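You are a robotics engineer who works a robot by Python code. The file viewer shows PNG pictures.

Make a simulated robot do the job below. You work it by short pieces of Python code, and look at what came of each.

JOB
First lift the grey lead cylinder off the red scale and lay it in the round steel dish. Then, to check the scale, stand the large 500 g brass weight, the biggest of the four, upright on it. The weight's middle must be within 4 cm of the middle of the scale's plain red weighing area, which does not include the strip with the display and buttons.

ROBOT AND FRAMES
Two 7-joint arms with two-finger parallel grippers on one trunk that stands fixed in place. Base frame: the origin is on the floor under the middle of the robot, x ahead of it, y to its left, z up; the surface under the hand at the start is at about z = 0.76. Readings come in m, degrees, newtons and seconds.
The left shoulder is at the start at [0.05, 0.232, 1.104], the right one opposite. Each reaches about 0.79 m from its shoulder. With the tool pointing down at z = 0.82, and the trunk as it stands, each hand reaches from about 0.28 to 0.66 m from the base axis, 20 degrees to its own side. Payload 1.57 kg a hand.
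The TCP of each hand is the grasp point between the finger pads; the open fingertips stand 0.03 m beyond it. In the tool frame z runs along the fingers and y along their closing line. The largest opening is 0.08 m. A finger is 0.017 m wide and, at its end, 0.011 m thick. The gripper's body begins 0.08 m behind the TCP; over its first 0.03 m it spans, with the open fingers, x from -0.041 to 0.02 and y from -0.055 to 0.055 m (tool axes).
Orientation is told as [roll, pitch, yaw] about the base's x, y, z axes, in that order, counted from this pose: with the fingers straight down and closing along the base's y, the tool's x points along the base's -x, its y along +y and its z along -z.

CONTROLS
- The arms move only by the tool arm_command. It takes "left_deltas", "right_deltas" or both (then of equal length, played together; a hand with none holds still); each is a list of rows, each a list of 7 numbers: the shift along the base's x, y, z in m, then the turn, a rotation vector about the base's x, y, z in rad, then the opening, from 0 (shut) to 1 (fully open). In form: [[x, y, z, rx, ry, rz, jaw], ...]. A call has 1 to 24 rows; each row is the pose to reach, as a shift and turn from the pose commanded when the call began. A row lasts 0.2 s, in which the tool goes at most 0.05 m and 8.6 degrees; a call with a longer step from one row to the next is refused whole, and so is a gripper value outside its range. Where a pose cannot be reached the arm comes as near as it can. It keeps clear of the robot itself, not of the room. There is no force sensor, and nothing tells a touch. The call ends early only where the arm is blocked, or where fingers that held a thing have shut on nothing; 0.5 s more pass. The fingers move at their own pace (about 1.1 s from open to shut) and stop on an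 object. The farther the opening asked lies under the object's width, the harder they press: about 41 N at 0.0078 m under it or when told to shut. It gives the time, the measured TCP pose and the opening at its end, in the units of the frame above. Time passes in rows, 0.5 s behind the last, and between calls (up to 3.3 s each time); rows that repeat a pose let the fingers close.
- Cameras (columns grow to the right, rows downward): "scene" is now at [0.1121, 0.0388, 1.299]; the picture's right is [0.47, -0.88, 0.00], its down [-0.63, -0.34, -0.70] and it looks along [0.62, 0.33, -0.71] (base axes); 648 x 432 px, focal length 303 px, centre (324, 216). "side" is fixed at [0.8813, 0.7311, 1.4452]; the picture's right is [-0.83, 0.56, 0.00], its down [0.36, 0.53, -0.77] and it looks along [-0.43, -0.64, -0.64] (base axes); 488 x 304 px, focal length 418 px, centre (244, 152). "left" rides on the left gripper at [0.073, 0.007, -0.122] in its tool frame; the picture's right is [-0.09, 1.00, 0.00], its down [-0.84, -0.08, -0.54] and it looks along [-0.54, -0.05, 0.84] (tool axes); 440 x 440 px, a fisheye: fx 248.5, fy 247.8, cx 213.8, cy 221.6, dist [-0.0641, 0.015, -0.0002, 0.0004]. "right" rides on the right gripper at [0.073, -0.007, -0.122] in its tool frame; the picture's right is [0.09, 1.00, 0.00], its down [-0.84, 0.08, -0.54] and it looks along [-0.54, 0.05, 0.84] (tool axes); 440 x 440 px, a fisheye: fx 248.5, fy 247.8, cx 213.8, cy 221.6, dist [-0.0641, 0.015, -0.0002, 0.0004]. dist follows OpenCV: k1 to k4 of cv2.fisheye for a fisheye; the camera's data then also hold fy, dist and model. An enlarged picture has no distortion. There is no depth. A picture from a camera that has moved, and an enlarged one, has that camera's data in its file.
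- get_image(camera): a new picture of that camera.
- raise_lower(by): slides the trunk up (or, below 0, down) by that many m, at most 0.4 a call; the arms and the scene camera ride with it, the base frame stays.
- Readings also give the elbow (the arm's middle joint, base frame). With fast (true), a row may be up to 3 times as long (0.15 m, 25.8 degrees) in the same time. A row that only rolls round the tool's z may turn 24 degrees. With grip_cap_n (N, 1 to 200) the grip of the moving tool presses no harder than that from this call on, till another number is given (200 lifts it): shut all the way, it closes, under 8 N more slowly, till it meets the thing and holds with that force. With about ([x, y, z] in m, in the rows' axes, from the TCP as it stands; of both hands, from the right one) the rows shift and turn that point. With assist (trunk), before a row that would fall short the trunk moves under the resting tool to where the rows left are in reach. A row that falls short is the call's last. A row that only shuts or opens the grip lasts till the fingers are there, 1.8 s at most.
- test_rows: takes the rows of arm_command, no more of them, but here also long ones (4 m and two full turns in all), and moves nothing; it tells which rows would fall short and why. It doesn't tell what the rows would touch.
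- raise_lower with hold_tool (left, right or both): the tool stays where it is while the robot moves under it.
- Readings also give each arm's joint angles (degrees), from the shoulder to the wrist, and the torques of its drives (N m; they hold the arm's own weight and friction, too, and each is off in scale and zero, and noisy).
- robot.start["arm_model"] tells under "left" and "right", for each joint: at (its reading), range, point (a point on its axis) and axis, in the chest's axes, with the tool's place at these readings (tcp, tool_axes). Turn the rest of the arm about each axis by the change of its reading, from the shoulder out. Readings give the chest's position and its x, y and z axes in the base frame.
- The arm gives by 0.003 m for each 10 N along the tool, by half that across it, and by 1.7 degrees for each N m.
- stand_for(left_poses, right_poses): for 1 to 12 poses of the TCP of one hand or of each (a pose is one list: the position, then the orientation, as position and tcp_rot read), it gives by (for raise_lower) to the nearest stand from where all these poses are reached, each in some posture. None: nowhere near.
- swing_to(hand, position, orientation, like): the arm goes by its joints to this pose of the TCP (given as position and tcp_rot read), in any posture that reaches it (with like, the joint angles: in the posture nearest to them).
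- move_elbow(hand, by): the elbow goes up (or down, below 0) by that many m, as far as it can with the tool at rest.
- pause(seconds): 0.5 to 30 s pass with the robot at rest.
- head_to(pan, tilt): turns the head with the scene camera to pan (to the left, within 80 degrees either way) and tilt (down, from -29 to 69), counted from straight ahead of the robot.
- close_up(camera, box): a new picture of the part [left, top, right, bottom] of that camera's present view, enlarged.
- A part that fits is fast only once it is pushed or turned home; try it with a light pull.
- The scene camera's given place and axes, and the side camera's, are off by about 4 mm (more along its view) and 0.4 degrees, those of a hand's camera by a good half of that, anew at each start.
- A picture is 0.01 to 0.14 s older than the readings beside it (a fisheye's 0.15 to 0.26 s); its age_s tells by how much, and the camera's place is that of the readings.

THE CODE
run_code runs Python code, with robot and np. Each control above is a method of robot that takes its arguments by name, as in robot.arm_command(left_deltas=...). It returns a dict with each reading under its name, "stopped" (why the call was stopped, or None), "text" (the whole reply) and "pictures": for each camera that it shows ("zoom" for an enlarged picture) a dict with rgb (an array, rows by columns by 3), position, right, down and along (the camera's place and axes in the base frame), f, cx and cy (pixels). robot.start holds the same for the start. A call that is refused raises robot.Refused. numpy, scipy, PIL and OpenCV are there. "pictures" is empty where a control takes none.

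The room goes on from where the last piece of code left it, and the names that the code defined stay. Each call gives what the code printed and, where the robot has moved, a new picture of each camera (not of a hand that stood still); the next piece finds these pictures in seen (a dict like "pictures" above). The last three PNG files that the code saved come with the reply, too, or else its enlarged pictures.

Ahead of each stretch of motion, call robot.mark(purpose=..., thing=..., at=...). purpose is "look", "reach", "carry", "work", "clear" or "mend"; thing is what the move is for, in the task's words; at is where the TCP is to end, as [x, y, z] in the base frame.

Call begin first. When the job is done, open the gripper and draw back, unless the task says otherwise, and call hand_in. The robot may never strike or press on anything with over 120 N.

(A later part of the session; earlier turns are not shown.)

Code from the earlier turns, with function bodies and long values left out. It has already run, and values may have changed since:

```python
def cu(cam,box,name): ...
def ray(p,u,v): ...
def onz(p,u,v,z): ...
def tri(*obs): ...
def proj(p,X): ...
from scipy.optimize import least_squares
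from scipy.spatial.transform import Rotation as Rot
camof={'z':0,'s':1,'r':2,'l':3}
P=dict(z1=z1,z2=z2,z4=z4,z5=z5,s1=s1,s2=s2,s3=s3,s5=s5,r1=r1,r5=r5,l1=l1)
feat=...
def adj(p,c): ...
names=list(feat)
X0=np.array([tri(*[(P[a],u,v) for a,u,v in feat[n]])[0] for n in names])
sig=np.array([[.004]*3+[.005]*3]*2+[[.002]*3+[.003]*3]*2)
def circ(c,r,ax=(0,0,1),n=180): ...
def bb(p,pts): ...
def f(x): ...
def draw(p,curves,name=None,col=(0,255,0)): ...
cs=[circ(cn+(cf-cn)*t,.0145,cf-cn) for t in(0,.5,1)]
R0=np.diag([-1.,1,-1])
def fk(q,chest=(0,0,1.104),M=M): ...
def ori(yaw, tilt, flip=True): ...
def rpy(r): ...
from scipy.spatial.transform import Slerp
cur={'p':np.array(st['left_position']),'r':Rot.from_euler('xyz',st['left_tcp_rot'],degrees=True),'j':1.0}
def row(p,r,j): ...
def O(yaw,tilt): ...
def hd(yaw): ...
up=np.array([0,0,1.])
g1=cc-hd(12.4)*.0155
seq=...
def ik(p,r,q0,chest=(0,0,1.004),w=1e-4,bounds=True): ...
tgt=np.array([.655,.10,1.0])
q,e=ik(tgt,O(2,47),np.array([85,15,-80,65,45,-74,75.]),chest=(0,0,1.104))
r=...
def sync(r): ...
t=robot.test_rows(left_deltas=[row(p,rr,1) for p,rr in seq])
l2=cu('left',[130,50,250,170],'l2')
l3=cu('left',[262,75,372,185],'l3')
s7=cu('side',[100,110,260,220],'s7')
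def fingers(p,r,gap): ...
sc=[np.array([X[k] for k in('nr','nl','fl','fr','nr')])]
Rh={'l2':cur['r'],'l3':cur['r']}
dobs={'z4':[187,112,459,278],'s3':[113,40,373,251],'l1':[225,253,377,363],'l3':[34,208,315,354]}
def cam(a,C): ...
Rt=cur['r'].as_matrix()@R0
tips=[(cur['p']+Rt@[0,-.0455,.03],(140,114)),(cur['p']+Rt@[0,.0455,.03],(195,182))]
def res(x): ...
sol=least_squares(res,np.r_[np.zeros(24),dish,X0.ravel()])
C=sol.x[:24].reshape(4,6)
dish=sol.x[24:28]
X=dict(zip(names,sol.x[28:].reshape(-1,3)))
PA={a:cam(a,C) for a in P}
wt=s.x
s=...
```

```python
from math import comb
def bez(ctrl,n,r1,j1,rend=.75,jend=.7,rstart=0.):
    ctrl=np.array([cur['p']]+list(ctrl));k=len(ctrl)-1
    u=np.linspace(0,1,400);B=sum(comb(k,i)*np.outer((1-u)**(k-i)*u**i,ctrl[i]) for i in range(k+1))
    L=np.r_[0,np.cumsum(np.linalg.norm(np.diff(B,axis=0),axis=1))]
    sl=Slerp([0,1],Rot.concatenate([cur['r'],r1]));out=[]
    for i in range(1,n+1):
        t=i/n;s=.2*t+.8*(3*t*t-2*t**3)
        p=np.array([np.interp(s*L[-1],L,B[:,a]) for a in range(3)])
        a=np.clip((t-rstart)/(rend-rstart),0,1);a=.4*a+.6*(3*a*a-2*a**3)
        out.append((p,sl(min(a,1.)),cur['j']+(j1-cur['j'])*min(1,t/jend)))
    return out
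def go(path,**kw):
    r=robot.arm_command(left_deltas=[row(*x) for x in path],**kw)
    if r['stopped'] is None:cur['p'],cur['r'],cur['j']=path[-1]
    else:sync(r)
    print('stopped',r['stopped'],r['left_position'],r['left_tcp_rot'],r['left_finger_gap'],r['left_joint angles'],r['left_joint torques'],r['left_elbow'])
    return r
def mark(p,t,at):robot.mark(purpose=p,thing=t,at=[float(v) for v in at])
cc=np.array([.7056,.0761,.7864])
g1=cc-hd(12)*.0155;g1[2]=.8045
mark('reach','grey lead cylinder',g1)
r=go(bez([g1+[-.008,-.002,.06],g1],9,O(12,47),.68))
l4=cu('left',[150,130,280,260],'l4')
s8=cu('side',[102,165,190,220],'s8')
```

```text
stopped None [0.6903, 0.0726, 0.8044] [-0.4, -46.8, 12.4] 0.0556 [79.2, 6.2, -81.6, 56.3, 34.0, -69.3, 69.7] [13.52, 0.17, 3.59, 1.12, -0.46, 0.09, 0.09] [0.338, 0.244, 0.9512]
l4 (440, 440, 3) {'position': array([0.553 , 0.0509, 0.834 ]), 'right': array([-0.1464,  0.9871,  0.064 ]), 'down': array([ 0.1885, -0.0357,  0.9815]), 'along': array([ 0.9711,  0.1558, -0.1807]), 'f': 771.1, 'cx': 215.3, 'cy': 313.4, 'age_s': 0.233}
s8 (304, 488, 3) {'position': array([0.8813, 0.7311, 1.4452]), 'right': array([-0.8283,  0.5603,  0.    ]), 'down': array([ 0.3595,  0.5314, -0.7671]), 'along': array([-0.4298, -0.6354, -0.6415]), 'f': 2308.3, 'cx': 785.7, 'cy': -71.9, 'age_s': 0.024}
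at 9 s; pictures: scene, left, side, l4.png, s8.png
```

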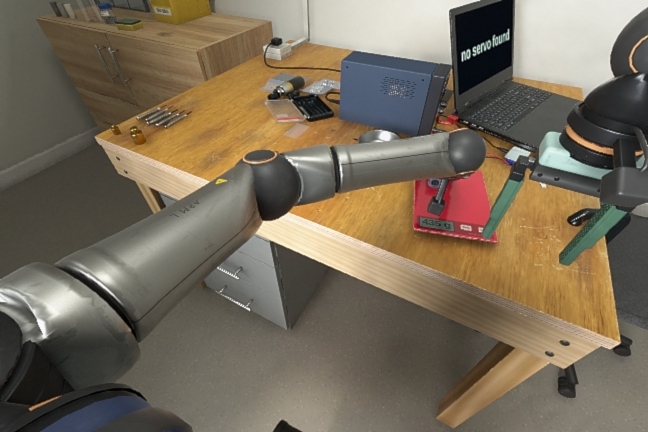

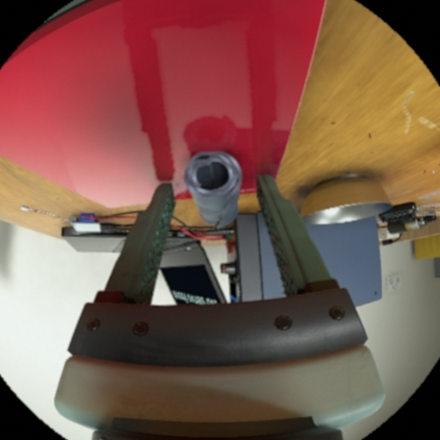

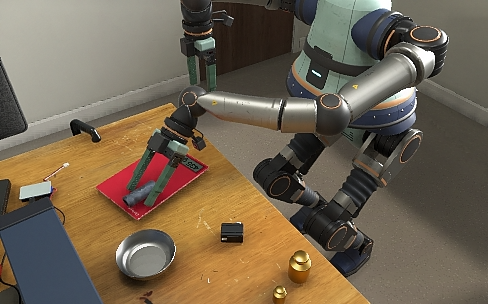

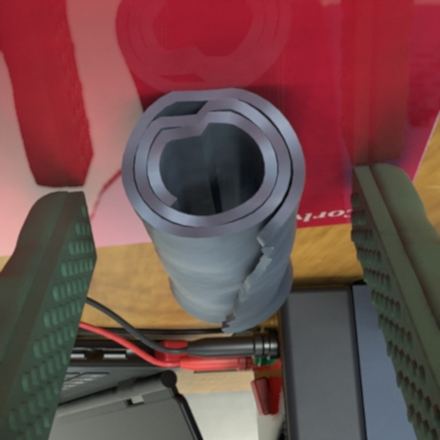

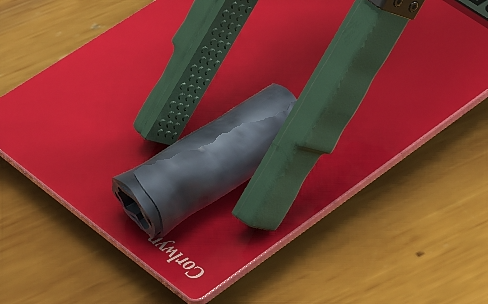

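```python
z7=cu('scene',[405,195,477,243],'z7')
r=go([(cur['p'],cur['r'],0.0)])
gap=r['left_finger_gap']
s9=cu('side',[102,165,190,220],'s9')
if .022<gap<.033:
    d1=np.array([dish[0],dish[1],0])-hd(3)*.0155;d1[2]=.8045-.7745+.765
    mark('carry','grey lead cylinder',d1)
    h=d1+up*.02
    path=bez([g1+up*.075,g1*.4+d1*.6+up*.07,d1+up*.10,h],14,O(3,47),0.0,rstart=.15)
    print(np.array([p for p,_,_ in path]))
```

```text
z7 (432, 648, 3) {'position': array([0.1119, 0.0387, 1.1996]), 'right': array([ 0.474 , -0.8805,  0.    ]), 'down': array([-0.6273, -0.3378, -0.7017]), 'along': array([ 0.6179,  0.3326, -0.7125]), 'f': 2725.8, 'cx': -729.0, 'cy': 189.0, 'age_s': 0.026}
stopped None [0.6906, 0.0726, 0.8027] [0.1, -47.1, 12.1] 0.0281 [79.1, 6.2, -81.8, 56.4, 33.8, -69.5, 69.9] [13.21, -0.14, 3.79, 1.38, -0.21, 0.21, 0.04] [0.338, 0.244, 0.9512]
s9 (304, 488, 3) {'position': array([0.8813, 0.7311, 1.4452]), 'right': array([-0.8283,  0.5603,  0.    ]), 'down': array([ 0.3595,  0.5314, -0.7671]), 'along': array([-0.4298, -0.6354, -0.6415]), 'f': 2308.3, 'cx': 785.7, 'cy': -71.9, 'age_s': 0.037}
[[0.6905 0.0731 0.8105]
 [0.6912 0.0749 0.8213]
 [0.6932 0.0807 0.8349]
 [0.6973 0.0923 0.8483]
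 [0.7033 0.1091 0.8588]
 [0.7104 0.1291 0.8659]
 [0.718  0.1505 0.8701]
 [0.7257 0.1723 0.8712]
 [0.7332 0.1932 0.8685]
 [0.7394 0.2109 0.8601]
 [0.7433 0.2218 0.8462]
 [0.7448 0.2261 0.8319]
 [0.7452 0.2273 0.821 ]
 [0.7453 0.2274 0.815 ]]
at 10 s; pictures: scene, left, side, z7.png, s9.png
```

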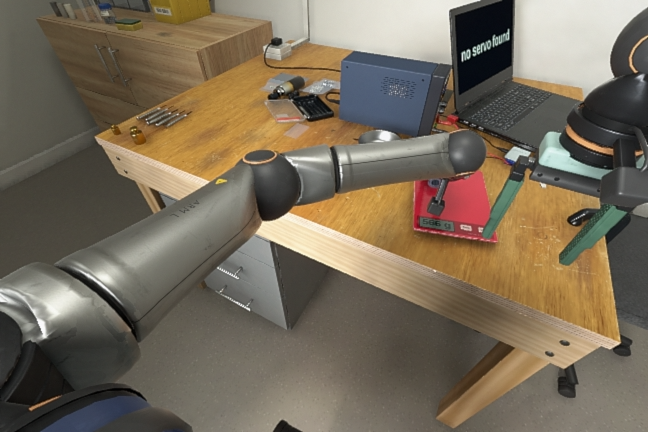

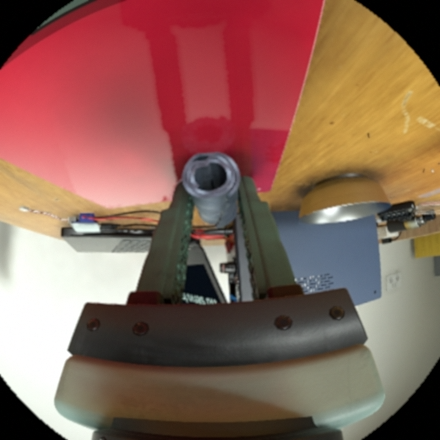

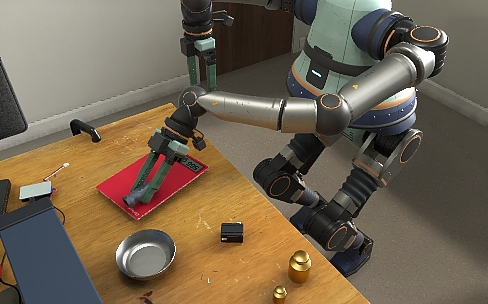

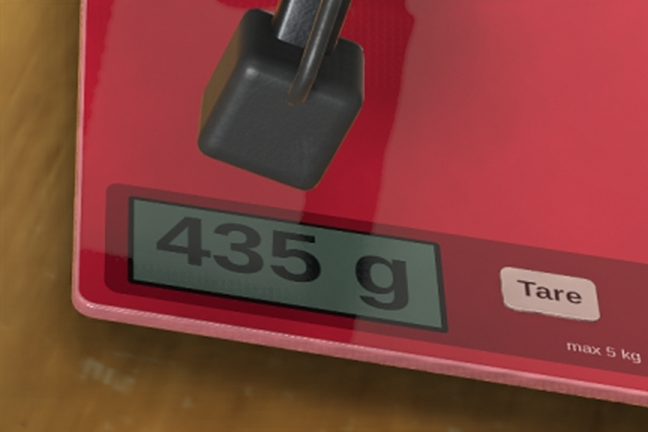

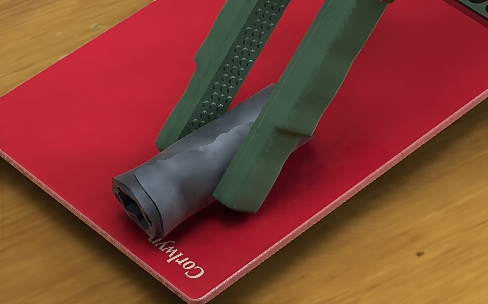

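```python
r=go(path)
s10=cu('side',[95,205,215,290],'s10')
l5=cu('left',[120,90,320,290],'l5')
z8=cu('scene',[345,110,435,170],'z8')
```

```text
stopped None [0.7454, 0.2288, 0.8116] [0.0, -46.7, 3.4] 0.028 [79.2, 21.6, -75.7, 48.4, 49.0, -51.1, 38.1] [17.54, 0.48, 4.61, 1.15, -0.53, 0.8, -0.03] [0.3295, 0.3245, 0.9579]
s10 (304, 488, 3) {'position': array([0.8813, 0.7311, 1.4452]), 'right': array([-0.8283,  0.5603,  0.    ]), 'down': array([ 0.3595,  0.5314, -0.7671]), 'along': array([-0.4298, -0.6354, -0.6415]), 'f': 1493.6, 'cx': 562.3, 'cy': -189.6, 'age_s': 0.018}
l5 (440, 440, 3) {'position': array([0.6054, 0.2263, 0.842 ]), 'right': array([0.0049, 0.9978, 0.0666]), 'down': array([ 0.1846, -0.0663,  0.9806]), 'along': array([ 0.9828,  0.0075, -0.1845]), 'f': 445.6, 'cx': 203.8, 'cy': 297.7, 'age_s': 0.226}
z8 (432, 648, 3) {'position': array([0.1124, 0.0389, 1.1992]), 'right': array([ 0.474 , -0.8805, -0.0001]), 'down': array([-0.6277, -0.3379, -0.7013]), 'along': array([ 0.6175,  0.3325, -0.7128]), 'f': 2180.6, 'cx': -151.2, 'cy': 763.2, 'age_s': 0.019}
at 13 s; pictures: scene, left, side, s10.png, l5.png, z8.png
```

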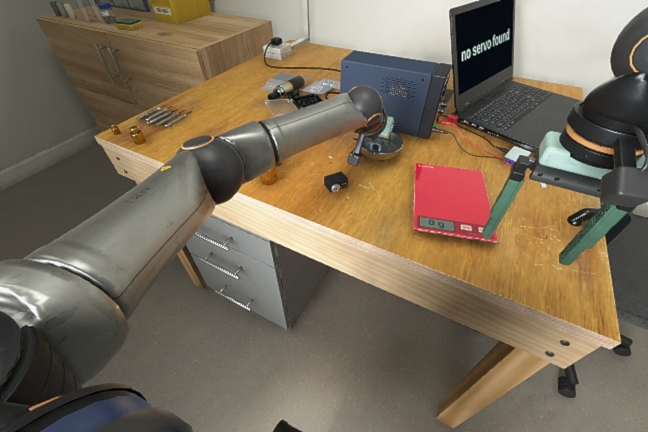

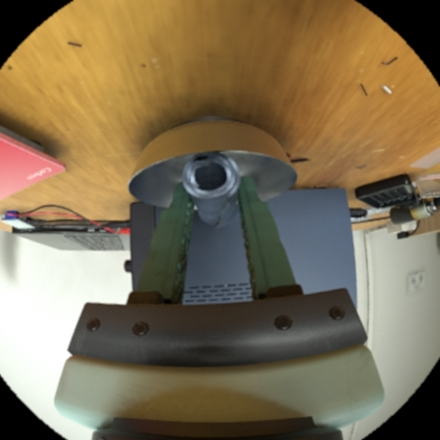

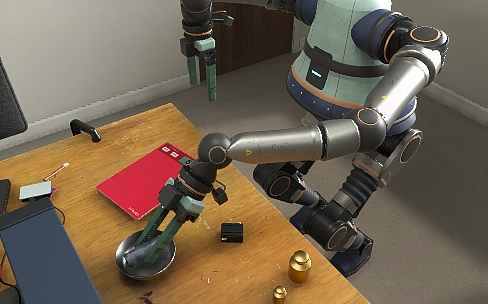

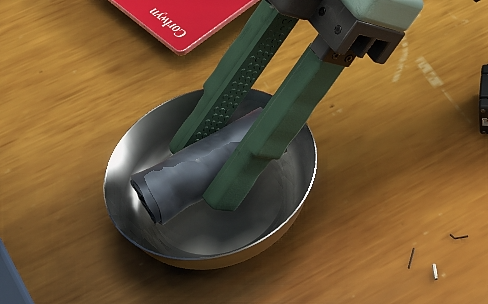

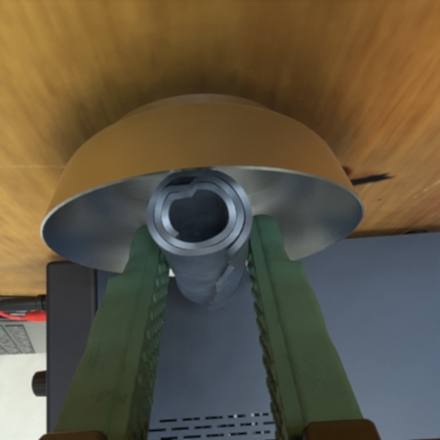

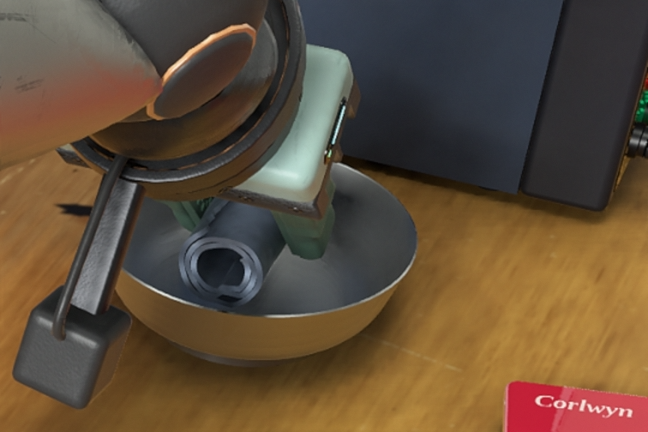

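```python
d1[2]=.7972
mark('carry','grey lead cylinder',d1)
r=go(bez([d1],4,cur['r'],0.0))
s11=cu('side',[95,205,215,290],'s11')
l6=cu('left',[120,90,320,290],'l6')
z9=cu('scene',[345,110,435,170],'z9')
```

```text
stopped None [0.7464, 0.2265, 0.7965] [-0.2, -46.9, 3.4] 0.028 [77.7, 21.2, -75.8, 47.5, 47.9, -49.4, 38.7] [15.88, 0.31, 4.24, 1.26, -0.41, 0.63, -0.04] [0.3269, 0.3227, 0.9491]
s11 (304, 488, 3) {'position': array([0.8813, 0.7311, 1.4452]), 'right': array([-0.8283,  0.5603,  0.    ]), 'down': array([ 0.3595,  0.5314, -0.7671]), 'along': array([-0.4298, -0.6354, -0.6415]), 'f': 1493.6, 'cx': 562.3, 'cy': -189.6, 'age_s': 0.029}
l6 (440, 440, 3) {'position': array([0.607 , 0.2256, 0.8272]), 'right': array([0.0028, 0.9978, 0.0663]), 'down': array([ 0.1804, -0.0657,  0.9813]), 'along': array([ 0.9836,  0.0092, -0.1803]), 'f': 445.6, 'cx': 203.8, 'cy': 297.7, 'age_s': 0.204}
z9 (432, 648, 3) {'position': array([0.1121, 0.0388, 1.1993]), 'right': array([ 0.474 , -0.8805,  0.    ]), 'down': array([-0.6275, -0.3378, -0.7015]), 'along': array([ 0.6177,  0.3325, -0.7126]), 'f': 2180.6, 'cx': -151.2, 'cy': 763.2, 'age_s': 0.031}
at 14 s; pictures: scene, left, side, s11.png, l6.png, z9.png
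```

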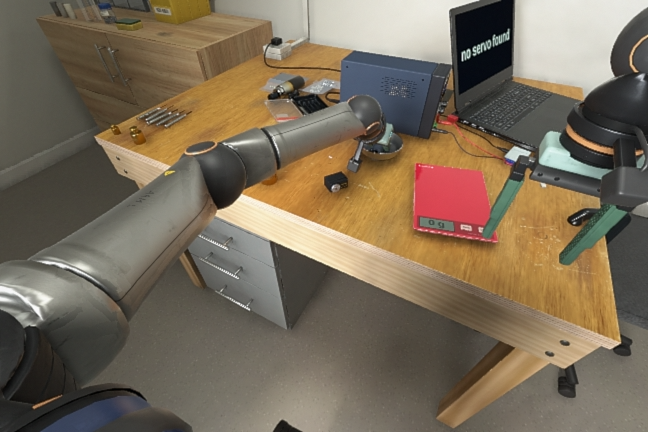

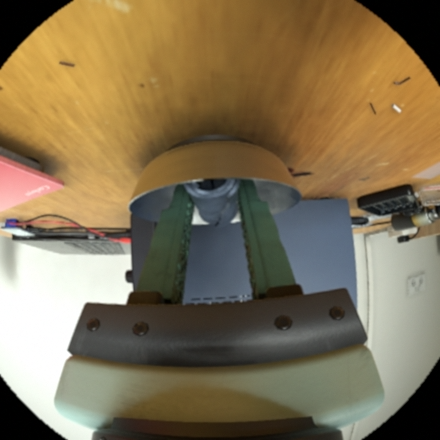

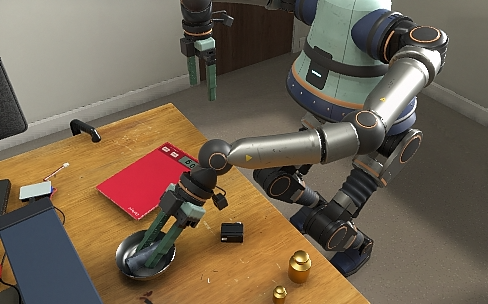

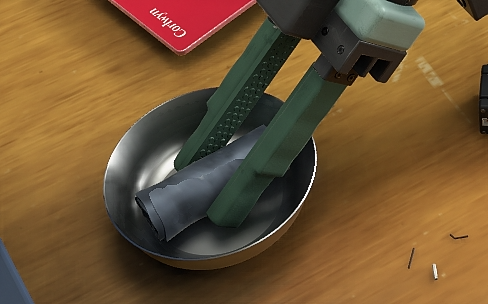

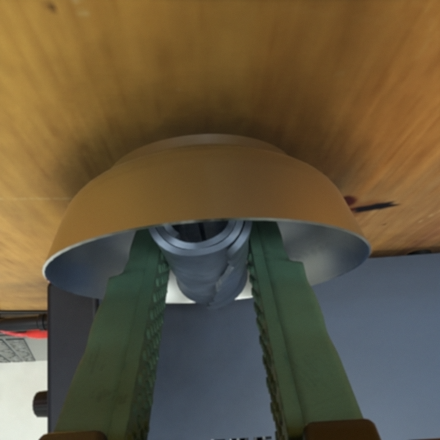

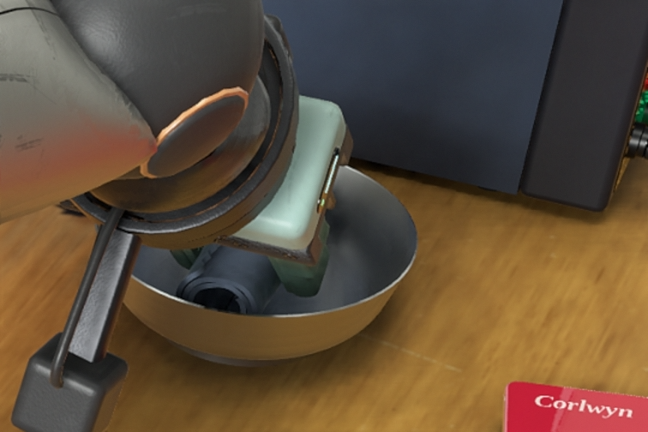

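```python
out=d1+[-.025,.004,.065]
mark('clear','grey lead cylinder',out)
cur['j']=.53
r=go([(cur['p'],cur['r'],.53)]+bez([d1+[-.005,0,.04],out],5,cur['r'],.53))
s12=cu('side',[95,205,215,290],'s12')
wc=np.array([.5371,.4123,.7965])
w1=wc-hd(15)*.008
path=bez([[.64,.30,.91],w1+[-.02,-.005,.13],w1+[-.02,-.005,.09],w1],17,O(15,35),.88,rend=.7,jend=.5)
print(np.array([p for p,_,_ in path]))
t=robot.test_rows(left_deltas=[row(*x) for x in path]);print(t['text'])
if r['stopped'] is None and r['left_finger_gap']>.038 and 'every row' in t['text']:
    mark('reach','large 500 g brass weight',w1)
    r=go(path)
    l7=cu('left',[130,110,310,290],'l7')
    s13=cu('side',[240,225,360,300],'s13')
```

```text
stopped None [0.7192, 0.2316, 0.8618] [-0.1, -47.1, 3.5] 0.0419 [83.2, 28.8, -76.3, 62.4, 50.0, -59.0, 42.5] [14.77, 0.43, 4.93, 0.75, -0.36, 0.32, -0.03] [0.3128, 0.3596, 0.9788]
s12 (304, 488, 3) {'position': array([0.8813, 0.7311, 1.4452]), 'right': array([-0.8283,  0.5603,  0.    ]), 'down': array([ 0.3595,  0.5314, -0.7671]), 'along': array([-0.4298, -0.6354, -0.6415]), 'f': 1493.6, 'cx': 562.3, 'cy': -189.6, 'age_s': 0.02}
[[0.7155 0.2355 0.865 ]
 [0.7069 0.2428 0.8696]
 [0.695  0.2528 0.8753]
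 [0.6802 0.2653 0.8817]
 [0.6628 0.2797 0.888 ]
 [0.6434 0.2958 0.8938]
 [0.6225 0.3132 0.8987]
 [0.6006 0.3313 0.902 ]
 [0.5783 0.3498 0.9029]
 [0.5566 0.3682 0.9003]
 [0.5372 0.3855 0.8914]
 [0.5244 0.3987 0.8737]
 [0.5211 0.4053 0.8516]
 [0.5227 0.4079 0.8314]
 [0.5255 0.4092 0.8151]
 [0.5279 0.4099 0.8033]
 [0.5294 0.4102 0.7965]]
every row is in reach
stopped None [0.5298, 0.4089, 0.7949] [-0.2, -35.1, 15.2] 0.0689 [71.9, 71.6, -75.1, 103.0, 57.1, -65.4, 52.0] [8.72, 3.78, 5.83, 0.72, -0.49, 0.26, 0.07] [0.1541, 0.503, 0.9734]
l7 (440, 440, 3) {'position': array([0.4012, 0.3821, 0.8518]), 'right': array([-0.1879,  0.9809,  0.0519]), 'down': array([0.3797, 0.0238, 0.9248]), 'along': array([ 0.9058,  0.1934, -0.377 ]), 'f': 524.0, 'cx': 202.7, 'cy': 278.1, 'age_s': 0.226}
s13 (304, 488, 3) {'position': array([0.8813, 0.7311, 1.4452]), 'right': array([-0.8283,  0.5603,  0.    ]), 'down': array([ 0.3595,  0.5314, -0.7671]), 'along': array([-0.4298, -0.6354, -0.6415]), 'f': 1692.7, 'cx': 17.0, 'cy': -295.9, 'age_s': 0.018}
at 20 s; pictures: scene, left, side, s12.png, l7.png, s13.png
```

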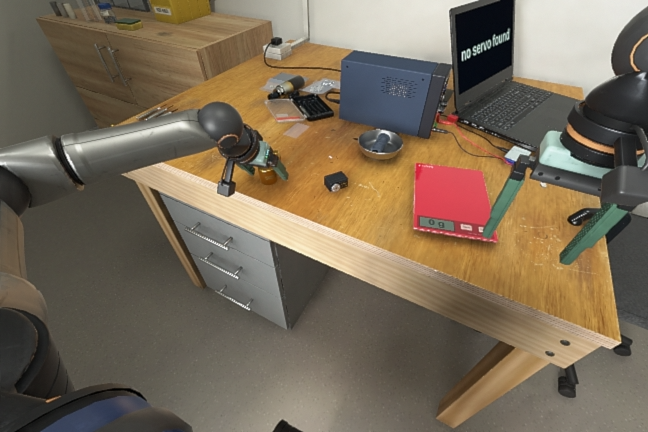

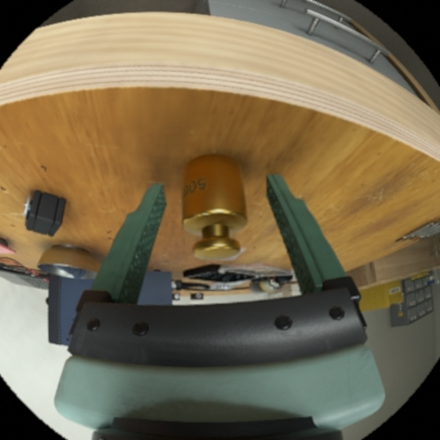

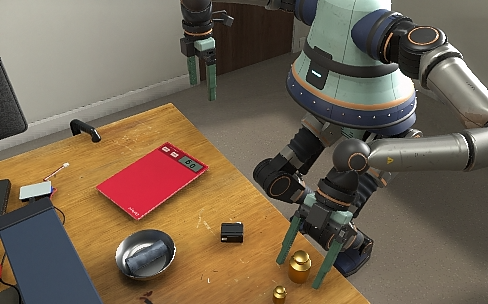

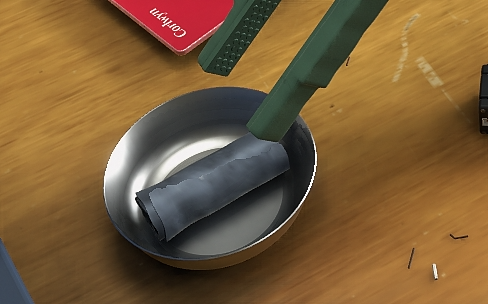

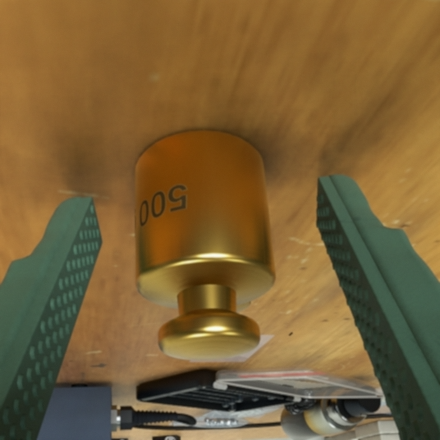

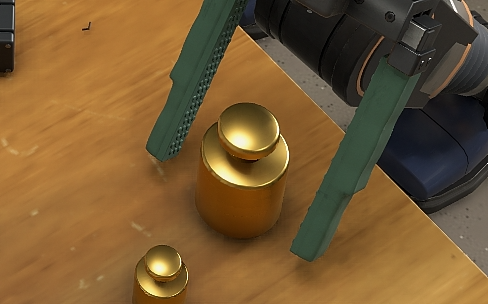

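```python
a,b=[onz(PA['z1'],u,v,.7745) for u,v in((178,269),(443,314))]
mid=((a+b)/2+(X['fl']+X['fr'])/2)/2;print('area middle',mid)
r=go([(cur['p'],cur['r'],0.0)])
p2=mid-hd(-10)*.008;p2[2]=.8138
path=bez([w1+up*.085,w1*.75+p2*.25+up*.11,p2+up*.075,p2+up*.05,p2+up*.005],18,O(-10,35),0.0,rstart=.15)+[(p2+up*.002,O(-10,35),0.),(p2,O(-10,35),0.)]
print(np.array([p for p,_,_ in path]))
t=robot.test_rows(left_deltas=[row(*x) for x in path]);print(t['text'])
if .035<r['left_finger_gap']<.043 and 'every row' in t['text']:
    mark('carry','large 500 g brass weight',p2)
    r=go(path)
    l8=cu('left',[130,110,310,290],'l8')
    s14=cu('side',[85,135,225,225],'s14')
    z10=cu('scene',[395,155,521,245],'z10')
```

```text
area middle [0.6726 0.0327 0.7746]
stopped None [0.5299, 0.4086, 0.7946] [-0.3, -35.1, 15.1] 0.0392 [71.8, 71.7, -75.1, 103.0, 57.1, -65.2, 52.0] [8.4, 4.92, 5.75, 0.32, -0.47, -0.03, 0.01] [0.156, 0.5039, 0.9751]
[[0.5295 0.4098 0.8051]
 [0.5306 0.4068 0.8195]
 [0.5339 0.3976 0.8371]
 [0.5402 0.38   0.8534]
 [0.549  0.3557 0.866 ]
 [0.5594 0.3269 0.875 ]
 [0.5708 0.2952 0.8809]
 [0.5828 0.2617 0.8845]
 [0.5952 0.2274 0.8859]
 [0.6076 0.193  0.8856]
 [0.6197 0.1594 0.8835]
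 [0.6312 0.1273 0.8798]
 [0.6418 0.0978 0.8743]
 [0.6512 0.0717 0.8668]
 [0.6588 0.0505 0.8562]
 [0.6635 0.0375 0.8417]
 [0.6647 0.0343 0.8274]
 [0.6647 0.0341 0.8188]
 [0.6647 0.0341 0.8158]
 [0.6647 0.0341 0.8138]]
every row is in reach
stopped stopped in row 7 (left hand): the held thing left the tool; the commanded pose is now the measured one [0.5673, 0.3086, 0.8772] [-0.2, -34.7, 7.4] 0.0 [83.2, 56.2, -72.3, 99.3, 62.1, -79.4, 49.2] [11.1, 0.95, 5.66, 0.57, -0.53, 0.15, 0.09] [0.2313, 0.4674, 0.9886]
l8 (440, 440, 3) {'position': array([0.4367, 0.2995, 0.9354]), 'right': array([-0.051 ,  0.9974,  0.0497]), 'down': array([ 0.386 , -0.0262,  0.9222]), 'along': array([ 0.9211,  0.0662, -0.3836]), 'f': 524.0, 'cx': 202.7, 'cy': 278.1, 'age_s': 0.221}
s14 (304, 488, 3) {'position': array([0.8813, 0.7311, 1.4452]), 'right': array([-0.8283,  0.5603,  0.    ]), 'down': array([ 0.3595,  0.5314, -0.7671]), 'along': array([-0.4298, -0.6354, -0.6415]), 'f': 1410.6, 'cx': 544.6, 'cy': 57.4, 'age_s': 0.046}
z10 (432, 648, 3) {'position': array([0.1121, 0.0388, 1.1988]), 'right': array([ 0.4741, -0.8805,  0.    ]), 'down': array([-0.6274, -0.3379, -0.7015]), 'along': array([ 0.6177,  0.3326, -0.7126]), 'f': 1453.8, 'cx': -319.2, 'cy': 292.8, 'age_s': 0.047}
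at 22 s; pictures: scene, left, side, l8.png, s14.png, z10.png
```

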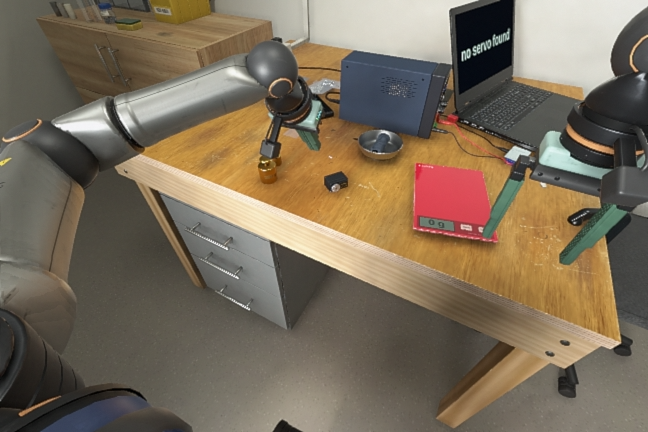

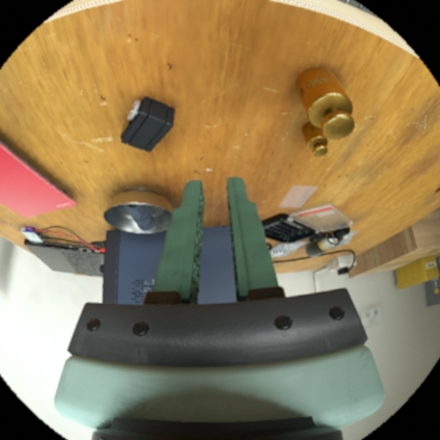

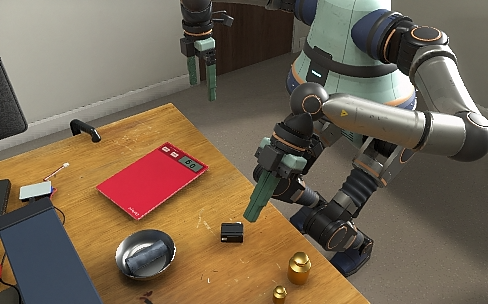

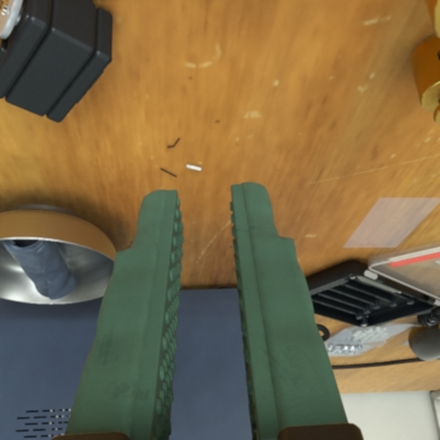

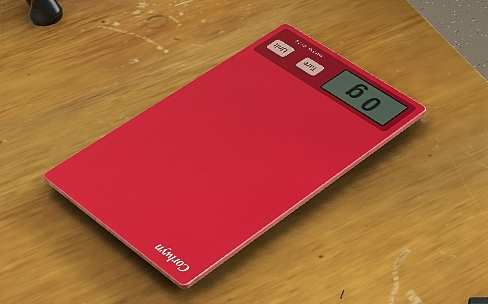

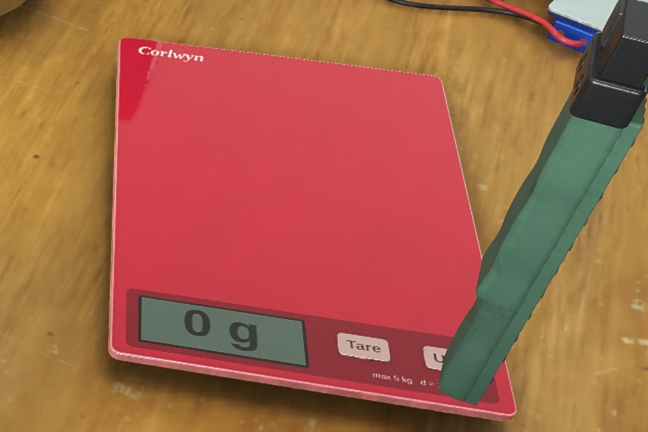

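```python
print(r['text'])
cur['j']=0.0
s15=cu('side',[250,242,346,302],'s15')
z11=cu('scene',[232,140,304,200],'z11')
l9=cu('left',[275,55,385,165],'l9')
```

```text
time_s: 22.0
left_position: [0.5673, 0.3086, 0.8772]
left_tcp_rot: [-0.2, -34.7, 7.4]
left_finger_gap: 0.0
left_joint angles: [83.2, 56.2, -72.3, 99.3, 62.1, -79.4, 49.2]
left_joint torques: [11.1, 0.95, 5.66, 0.57, -0.53, 0.15, 0.09]
left_elbow: [0.2313, 0.4674, 0.9886]
right_position: [0.4583, -0.0724, 0.9145]
right_tcp_rot: [0.0, 0.0, 0.0]
right_finger_gap: 0.08
right_joint angles: [99.3, 20.6, -79.7, 84.9, -82.3, 104.2, -114.0]
right_joint torques: [13.79, 0.48, 4.91, -0.42, 0.13, -0.05, -0.11]
right_elbow: [0.3289, -0.3146, 1.0527]
left joints allow a turn about the tool's z of: [220.0, -130.0]
trunk travel left (down, up): [-0.173, 0.27]
chest position: [-0.0011, -0.0001, 1.0048]
chest axes: [[1.0, 0.0001, -0.0001], [-0.0001, 1.0, 0.0], [0.0001, 0.0, 1.0]]
head pan, tilt: [28.3, 45.4]
stopped in row 7 (left hand): the held thing left the tool; the commanded pose is now the measured one
s15 (304, 488, 3) {'position': array([0.8813, 0.7311, 1.4452]), 'right': array([-0.8283,  0.5603,  0.    ]), 'down': array([ 0.3595,  0.5314, -0.7671]), 'along': array([-0.4298, -0.6354, -0.6415]), 'f': 2115.9, 'cx': -29.6, 'cy': -456.0, 'age_s': 0.046}
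z11 (432, 648, 3) {'position': array([0.1121, 0.0388, 1.1988]), 'right': array([ 0.4741, -0.8805,  0.    ]), 'down': array([-0.6274, -0.3379, -0.7015]), 'along': array([ 0.6177,  0.3326, -0.7126]), 'f': 2180.6, 'cx': 727.2, 'cy': 547.2, 'age_s': 0.047}
l9 (440, 440, 3) {'position': array([0.4367, 0.2995, 0.9354]), 'right': array([-0.051 ,  0.9974,  0.0497]), 'down': array([ 0.386 , -0.0262,  0.9222]), 'along': array([ 0.9211,  0.0662, -0.3836]), 'f': 494.9, 'cx': -128.0, 'cy': 556.1, 'age_s': 0.221}
at 22 s; pictures: s15.png, z11.png, l9.png
```

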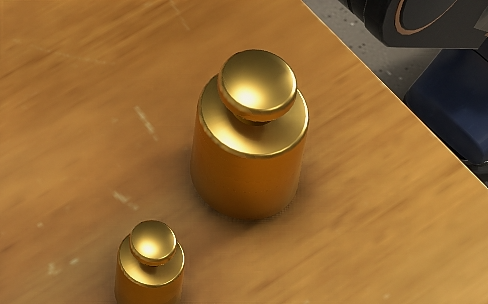

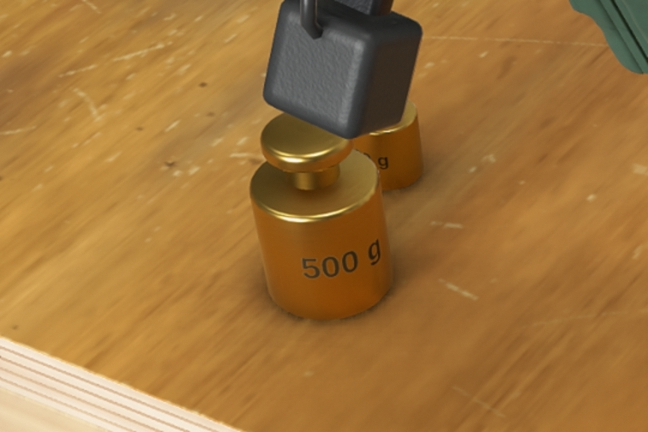

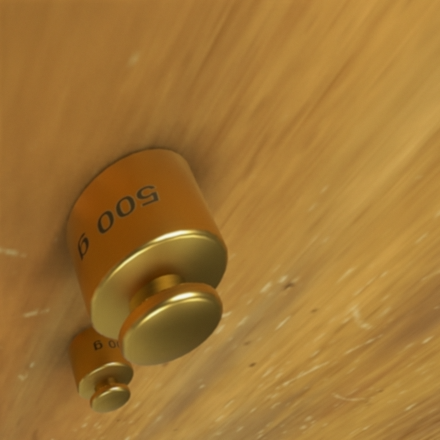

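```python
dw=onz(PA['s2'],258,80,.815)-onz(PA['s2'],260,72,.815);print(dw)
wc2=wc+dw
w2=wc2-hd(12)*.007;w2[2]=.7965
path=bez([[.55,.38,.885],w2+[-.012,0,.10],w2+[-.012,-.003,.06],w2],11,O(12,35),.88,rend=.6,jend=.09)
print(np.array([p for p,_,_ in path]))
mark('mend','large 500 g brass weight',w2)
r=go(path)
l10=cu('left',[130,110,310,290],'l10')
if r['stopped'] is None:
    r=go([(cur['p'],cur['r'],0.0)]);print(r['time_s'])
l11=cu('left',[130,110,310,290],'l11')
s16=cu('side',[240,225,360,300],'s16')
```

```text
[0.0028 0.0022 0.    ]
[[0.5657 0.3151 0.8779]
 [0.5623 0.3271 0.8794]
 [0.5569 0.3433 0.8813]
 [0.5495 0.3623 0.8831]
 [0.54   0.3826 0.8825]
 [0.5302 0.4007 0.873 ]
 [0.5264 0.4089 0.8528]
 [0.5273 0.4113 0.8325]
 [0.5296 0.4122 0.8155]
 [0.5318 0.4128 0.8031]
 [0.5331 0.4131 0.7965]]
stopped None [0.5341, 0.4129, 0.7961] [-0.2, -34.9, 12.1] 0.0704 [70.2, 71.8, -72.7, 100.9, 59.6, -63.6, 45.9] [8.96, 3.66, 5.81, 0.75, -0.37, 0.25, 0.04] [0.1568, 0.5066, 0.9726]
l10 (440, 440, 3) {'position': array([0.406 , 0.3949, 0.8525]), 'right': array([-0.1328,  0.9899,  0.0503]), 'down': array([0.3836, 0.0046, 0.9235]), 'along': array([ 0.9138,  0.1419, -0.3803]), 'f': 524.0, 'cx': 202.7, 'cy': 278.1, 'age_s': 0.224}
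stopped None [0.5333, 0.4133, 0.7965] [-0.2, -34.9, 12.0] 0.0392 [70.2, 71.8, -72.7, 101.0, 59.6, -63.7, 46.0] [9.07, 3.83, 5.87, 0.49, -0.39, 0.2, 0.04] [0.1566, 0.5043, 0.9712]
25.9
l11 (440, 440, 3) {'position': array([0.4045, 0.3925, 0.8541]), 'right': array([-0.1325,  0.9899,  0.0511]), 'down': array([0.3841, 0.0038, 0.9232]), 'along': array([ 0.9137,  0.1419, -0.3807]), 'f': 524.0, 'cx': 202.7, 'cy': 278.1, 'age_s': 0.218}
s16 (304, 488, 3) {'position': array([0.8813, 0.7311, 1.4452]), 'right': array([-0.8283,  0.5603,  0.    ]), 'down': array([ 0.3595,  0.5314, -0.7671]), 'along': array([-0.4298, -0.6354, -0.6415]), 'f': 1692.7, 'cx': 17.0, 'cy': -295.9, 'age_s': 0.043}
at 26 s; pictures: scene, left, side, l10.png, l11.png, s16.png
```

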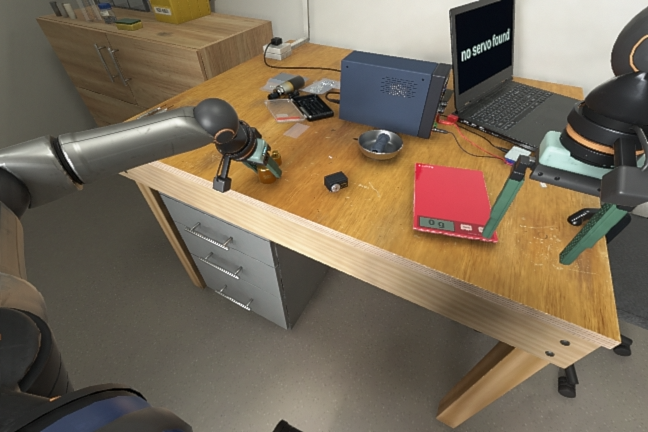

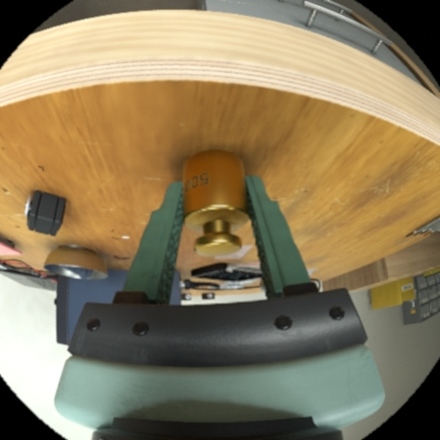

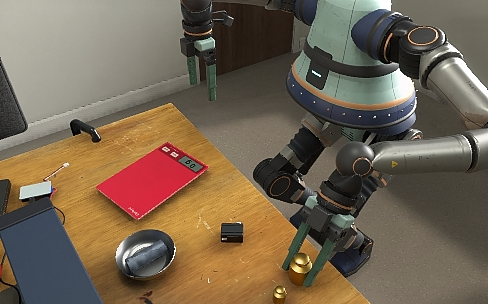

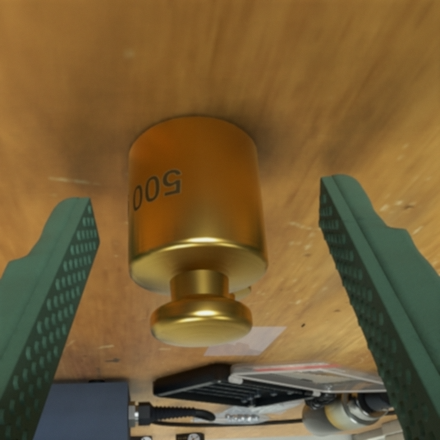

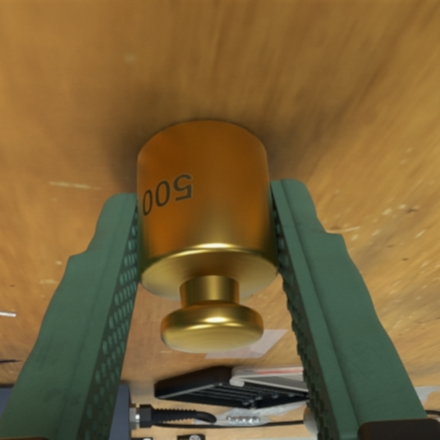

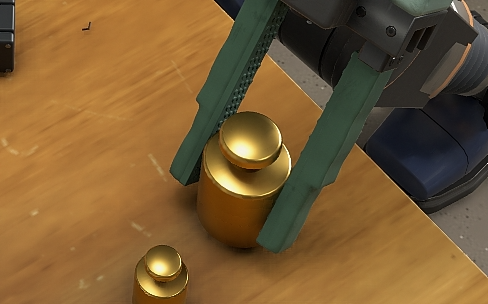

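```python
p2=mid-hd(-10)*.007;p2[2]=.8138
mark('carry','large 500 g brass weight',p2)
r=go(bez([w2+up*.015],3,cur['r'],0.0))
l12=cu('left',[130,110,310,290],'l12')
s17=cu('side',[240,225,360,300],'s17')
```

```text
stopped None [0.5332, 0.4136, 0.8088] [0.1, -34.9, 12.0] 0.0392 [71.5, 72.0, -71.7, 101.4, 60.6, -65.7, 45.2] [11.68, 4.44, 8.05, 0.78, -0.75, 0.61, -0.01] [0.1535, 0.5078, 0.9753]
l12 (440, 440, 3) {'position': array([0.4055, 0.394 , 0.8666]), 'right': array([-0.1311,  0.9901,  0.0508]), 'down': array([0.3842, 0.0035, 0.9233]), 'along': array([ 0.9139,  0.1406, -0.3808]), 'f': 524.0, 'cx': 202.7, 'cy': 278.1, 'age_s': 0.224}
s17 (304, 488, 3) {'position': array([0.8813, 0.7311, 1.4452]), 'right': array([-0.8283,  0.5603,  0.    ]), 'down': array([ 0.3595,  0.5314, -0.7671]), 'along': array([-0.4298, -0.6354, -0.6415]), 'f': 1692.7, 'cx': 17.0, 'cy': -295.9, 'age_s': 0.015}
at 27 s; pictures: scene, left, side, l12.png, s17.png
```

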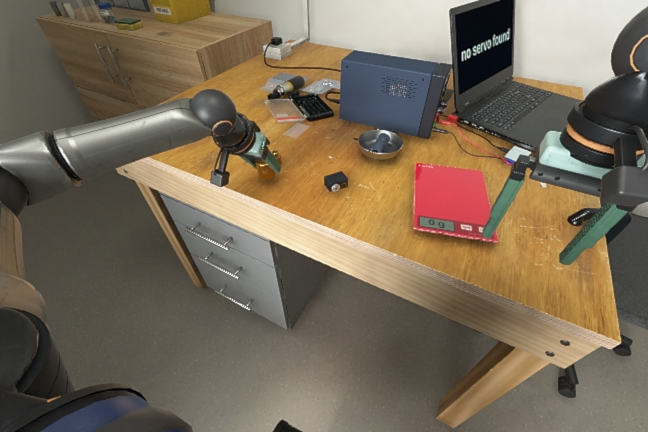

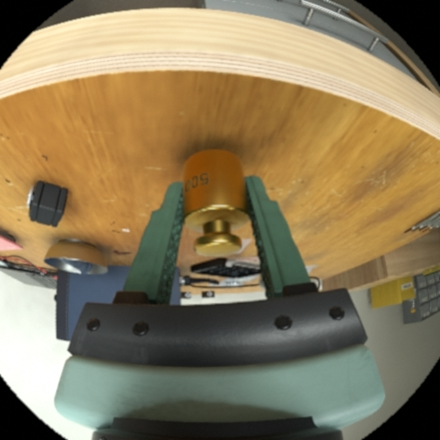

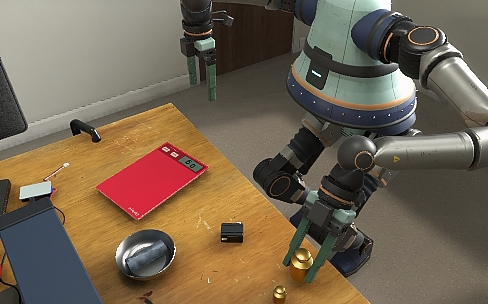

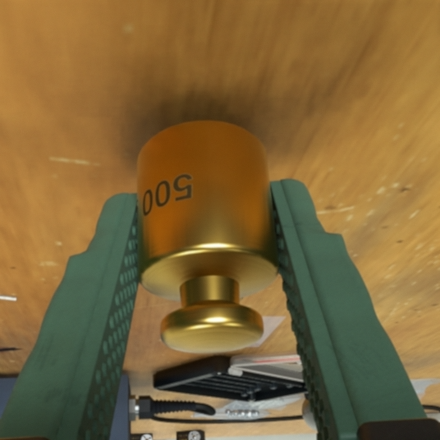

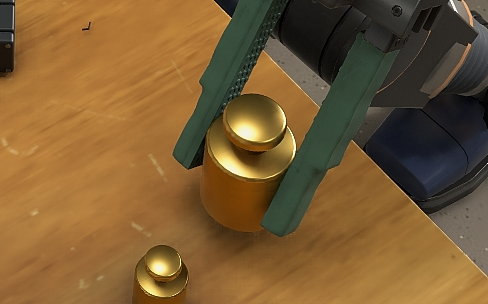

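```python
path=bez([w2+up*.065,w2*.75+p2*.25+up*.06,p2+up*.04,p2+up*.04,p2+up*.006],20,O(-10,35),0.0,rstart=.1)+[(p2+up*.0025,O(-10,35),0.),(p2,O(-10,35),0.)]
print(np.array([p for p,_,_ in path]))
t=robot.test_rows(left_deltas=[row(*x) for x in path]);print(t['text'])
if 'every row' in t['text']:
    mark('carry','large 500 g brass weight',p2)
    r=go(path)
    l8=cu('left',[130,110,310,290],'l8')
    s14=cu('side',[85,135,225,225],'s14')
    z10=cu('scene',[395,155,521,245],'z10')
```

```text
[[0.5333 0.4123 0.8183]
 [0.5352 0.4069 0.8282]
 [0.5395 0.3947 0.8369]
 [0.5455 0.3774 0.8431]
 [0.5528 0.3566 0.8474]
 [0.561  0.3332 0.8505]
 [0.5699 0.3076 0.8526]
 [0.5794 0.2806 0.854 ]
 [0.5892 0.2525 0.8547]
 [0.5992 0.2239 0.855 ]
 [0.6092 0.1954 0.8548]
 [0.619  0.1673 0.8543]
 [0.6285 0.1402 0.8533]
 [0.6375 0.1147 0.8519]
 [0.6457 0.0911 0.85  ]
 [0.6531 0.07   0.8473]
 [0.6593 0.0522 0.8434]
 [0.664  0.0389 0.8367]
 [0.6656 0.0342 0.8266]
 [0.6657 0.034  0.8198]
 [0.6657 0.034  0.8163]
 [0.6657 0.034  0.8138]]
every row is in reach
stopped None [0.6653, 0.0339, 0.8137] [-0.1, -35.1, -9.9] 0.0392 [82.3, 8.1, -78.8, 57.6, 55.4, -67.2, 42.3] [16.58, 0.33, 5.52, 1.64, -0.73, 0.58, 0.05] [0.342, 0.2536, 0.9723]
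l8 (440, 440, 3) {'position': array([0.537 , 0.0633, 0.8702]), 'right': array([0.2465, 0.9677, 0.053 ]), 'down': array([ 0.3542, -0.1409,  0.9245]), 'along': array([ 0.9021, -0.2091, -0.3774]), 'f': 524.0, 'cx': 202.7, 'cy': 278.1, 'age_s': 0.217}
s14 (304, 488, 3) {'position': array([0.8813, 0.7311, 1.4452]), 'right': array([-0.8283,  0.5603,  0.    ]), 'down': array([ 0.3595,  0.5314, -0.7671]), 'along': array([-0.4298, -0.6354, -0.6415]), 'f': 1410.6, 'cx': 544.6, 'cy': 57.4, 'age_s': 0.042}
z10 (432, 648, 3) {'position': array([0.1124, 0.0388, 1.1986]), 'right': array([ 0.474 , -0.8805, -0.0002]), 'down': array([-0.6277, -0.3378, -0.7013]), 'along': array([ 0.6175,  0.3326, -0.7128]), 'f': 1453.8, 'cx': -319.2, 'cy': 292.8, 'age_s': 0.044}
at 31 s; pictures: scene, left, side, l8.png, s14.png, z10.png
```

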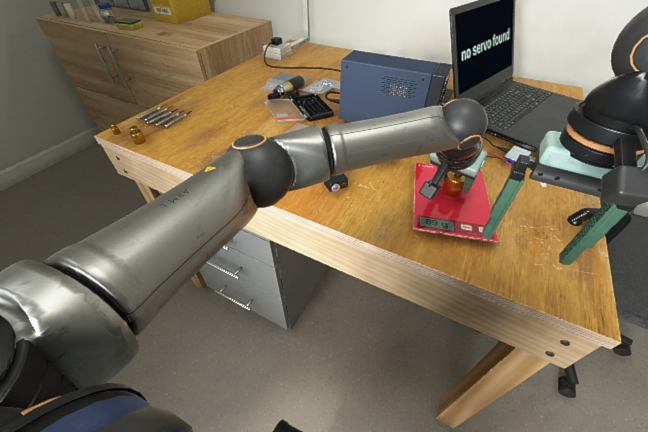

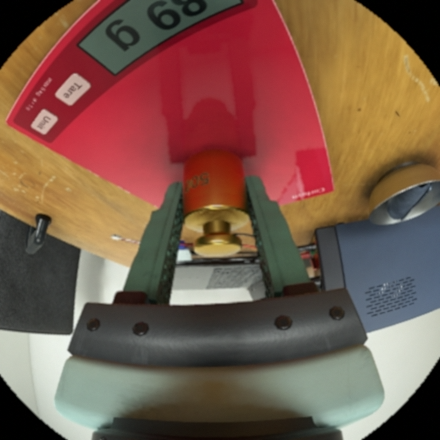

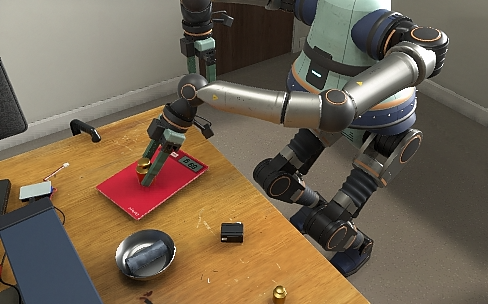

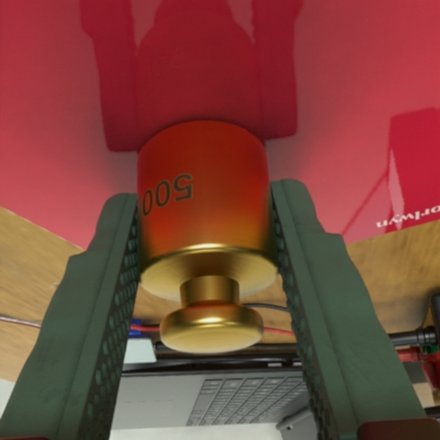

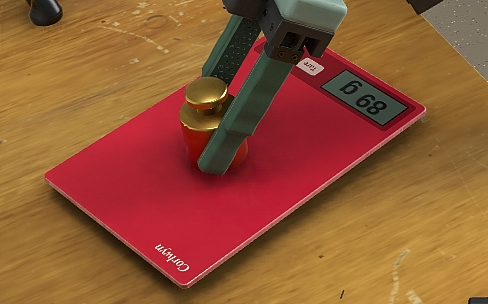

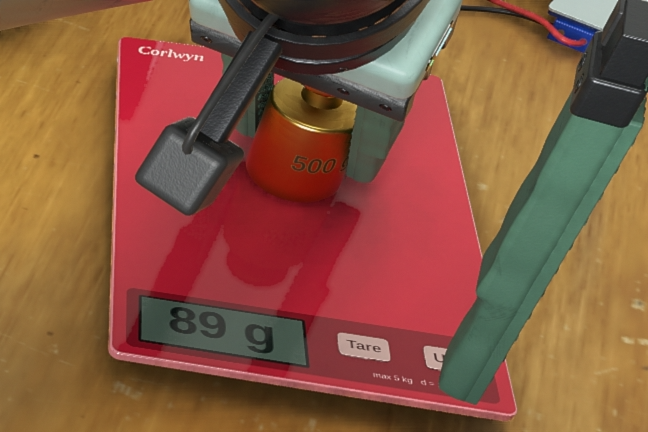

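```python
end=np.array([.585,.085,.94])
mark('clear','large 500 g brass weight',end)
cur['j']=1.0
r=go([(cur['p'],cur['r'],1.0)]+bez([p2-hd(-10)*.04+up*.08,end],8,cur['r'],1.0))
s18=cu('side',[85,135,225,225],'s18')
z12=cu('scene',[350,120,521,245],'z12')
s19=cu('side',[100,190,330,304],'s19')
```

```text
stopped None [0.5822, 0.086, 0.9401] [-0.1, -35.1, -9.8] 0.0795 [91.0, 24.9, -71.4, 88.0, 62.7, -86.6, 49.5] [13.35, -0.01, 5.56, 0.09, -0.36, 0.21, -0.02] [0.3254, 0.3394, 1.019]
s18 (304, 488, 3) {'position': array([0.8813, 0.7311, 1.4452]), 'right': array([-0.8283,  0.5603,  0.    ]), 'down': array([ 0.3595,  0.5314, -0.7671]), 'along': array([-0.4298, -0.6354, -0.6415]), 'f': 1410.6, 'cx': 544.6, 'cy': 57.4, 'age_s': 0.028}
z12 (432, 648, 3) {'position': array([0.112 , 0.0389, 1.2017]), 'right': array([ 0.474 , -0.8805,  0.0001]), 'down': array([-0.6274, -0.3379, -0.7016]), 'along': array([ 0.6178,  0.3325, -0.7126]), 'f': 1046.7, 'cx': -61.3, 'cy': 331.8, 'age_s': 0.03}
s19 (304, 488, 3) {'position': array([0.8813, 0.7311, 1.4452]), 'right': array([-0.8283,  0.5603,  0.    ]), 'down': array([ 0.3595,  0.5314, -0.7671]), 'along': array([-0.4298, -0.6354, -0.6415]), 'f': 886.1, 'cx': 305.5, 'cy': -18.5, 'age_s': 0.028}
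at 34 s; pictures: scene, left, side, s18.png, z12.png, s19.png
```

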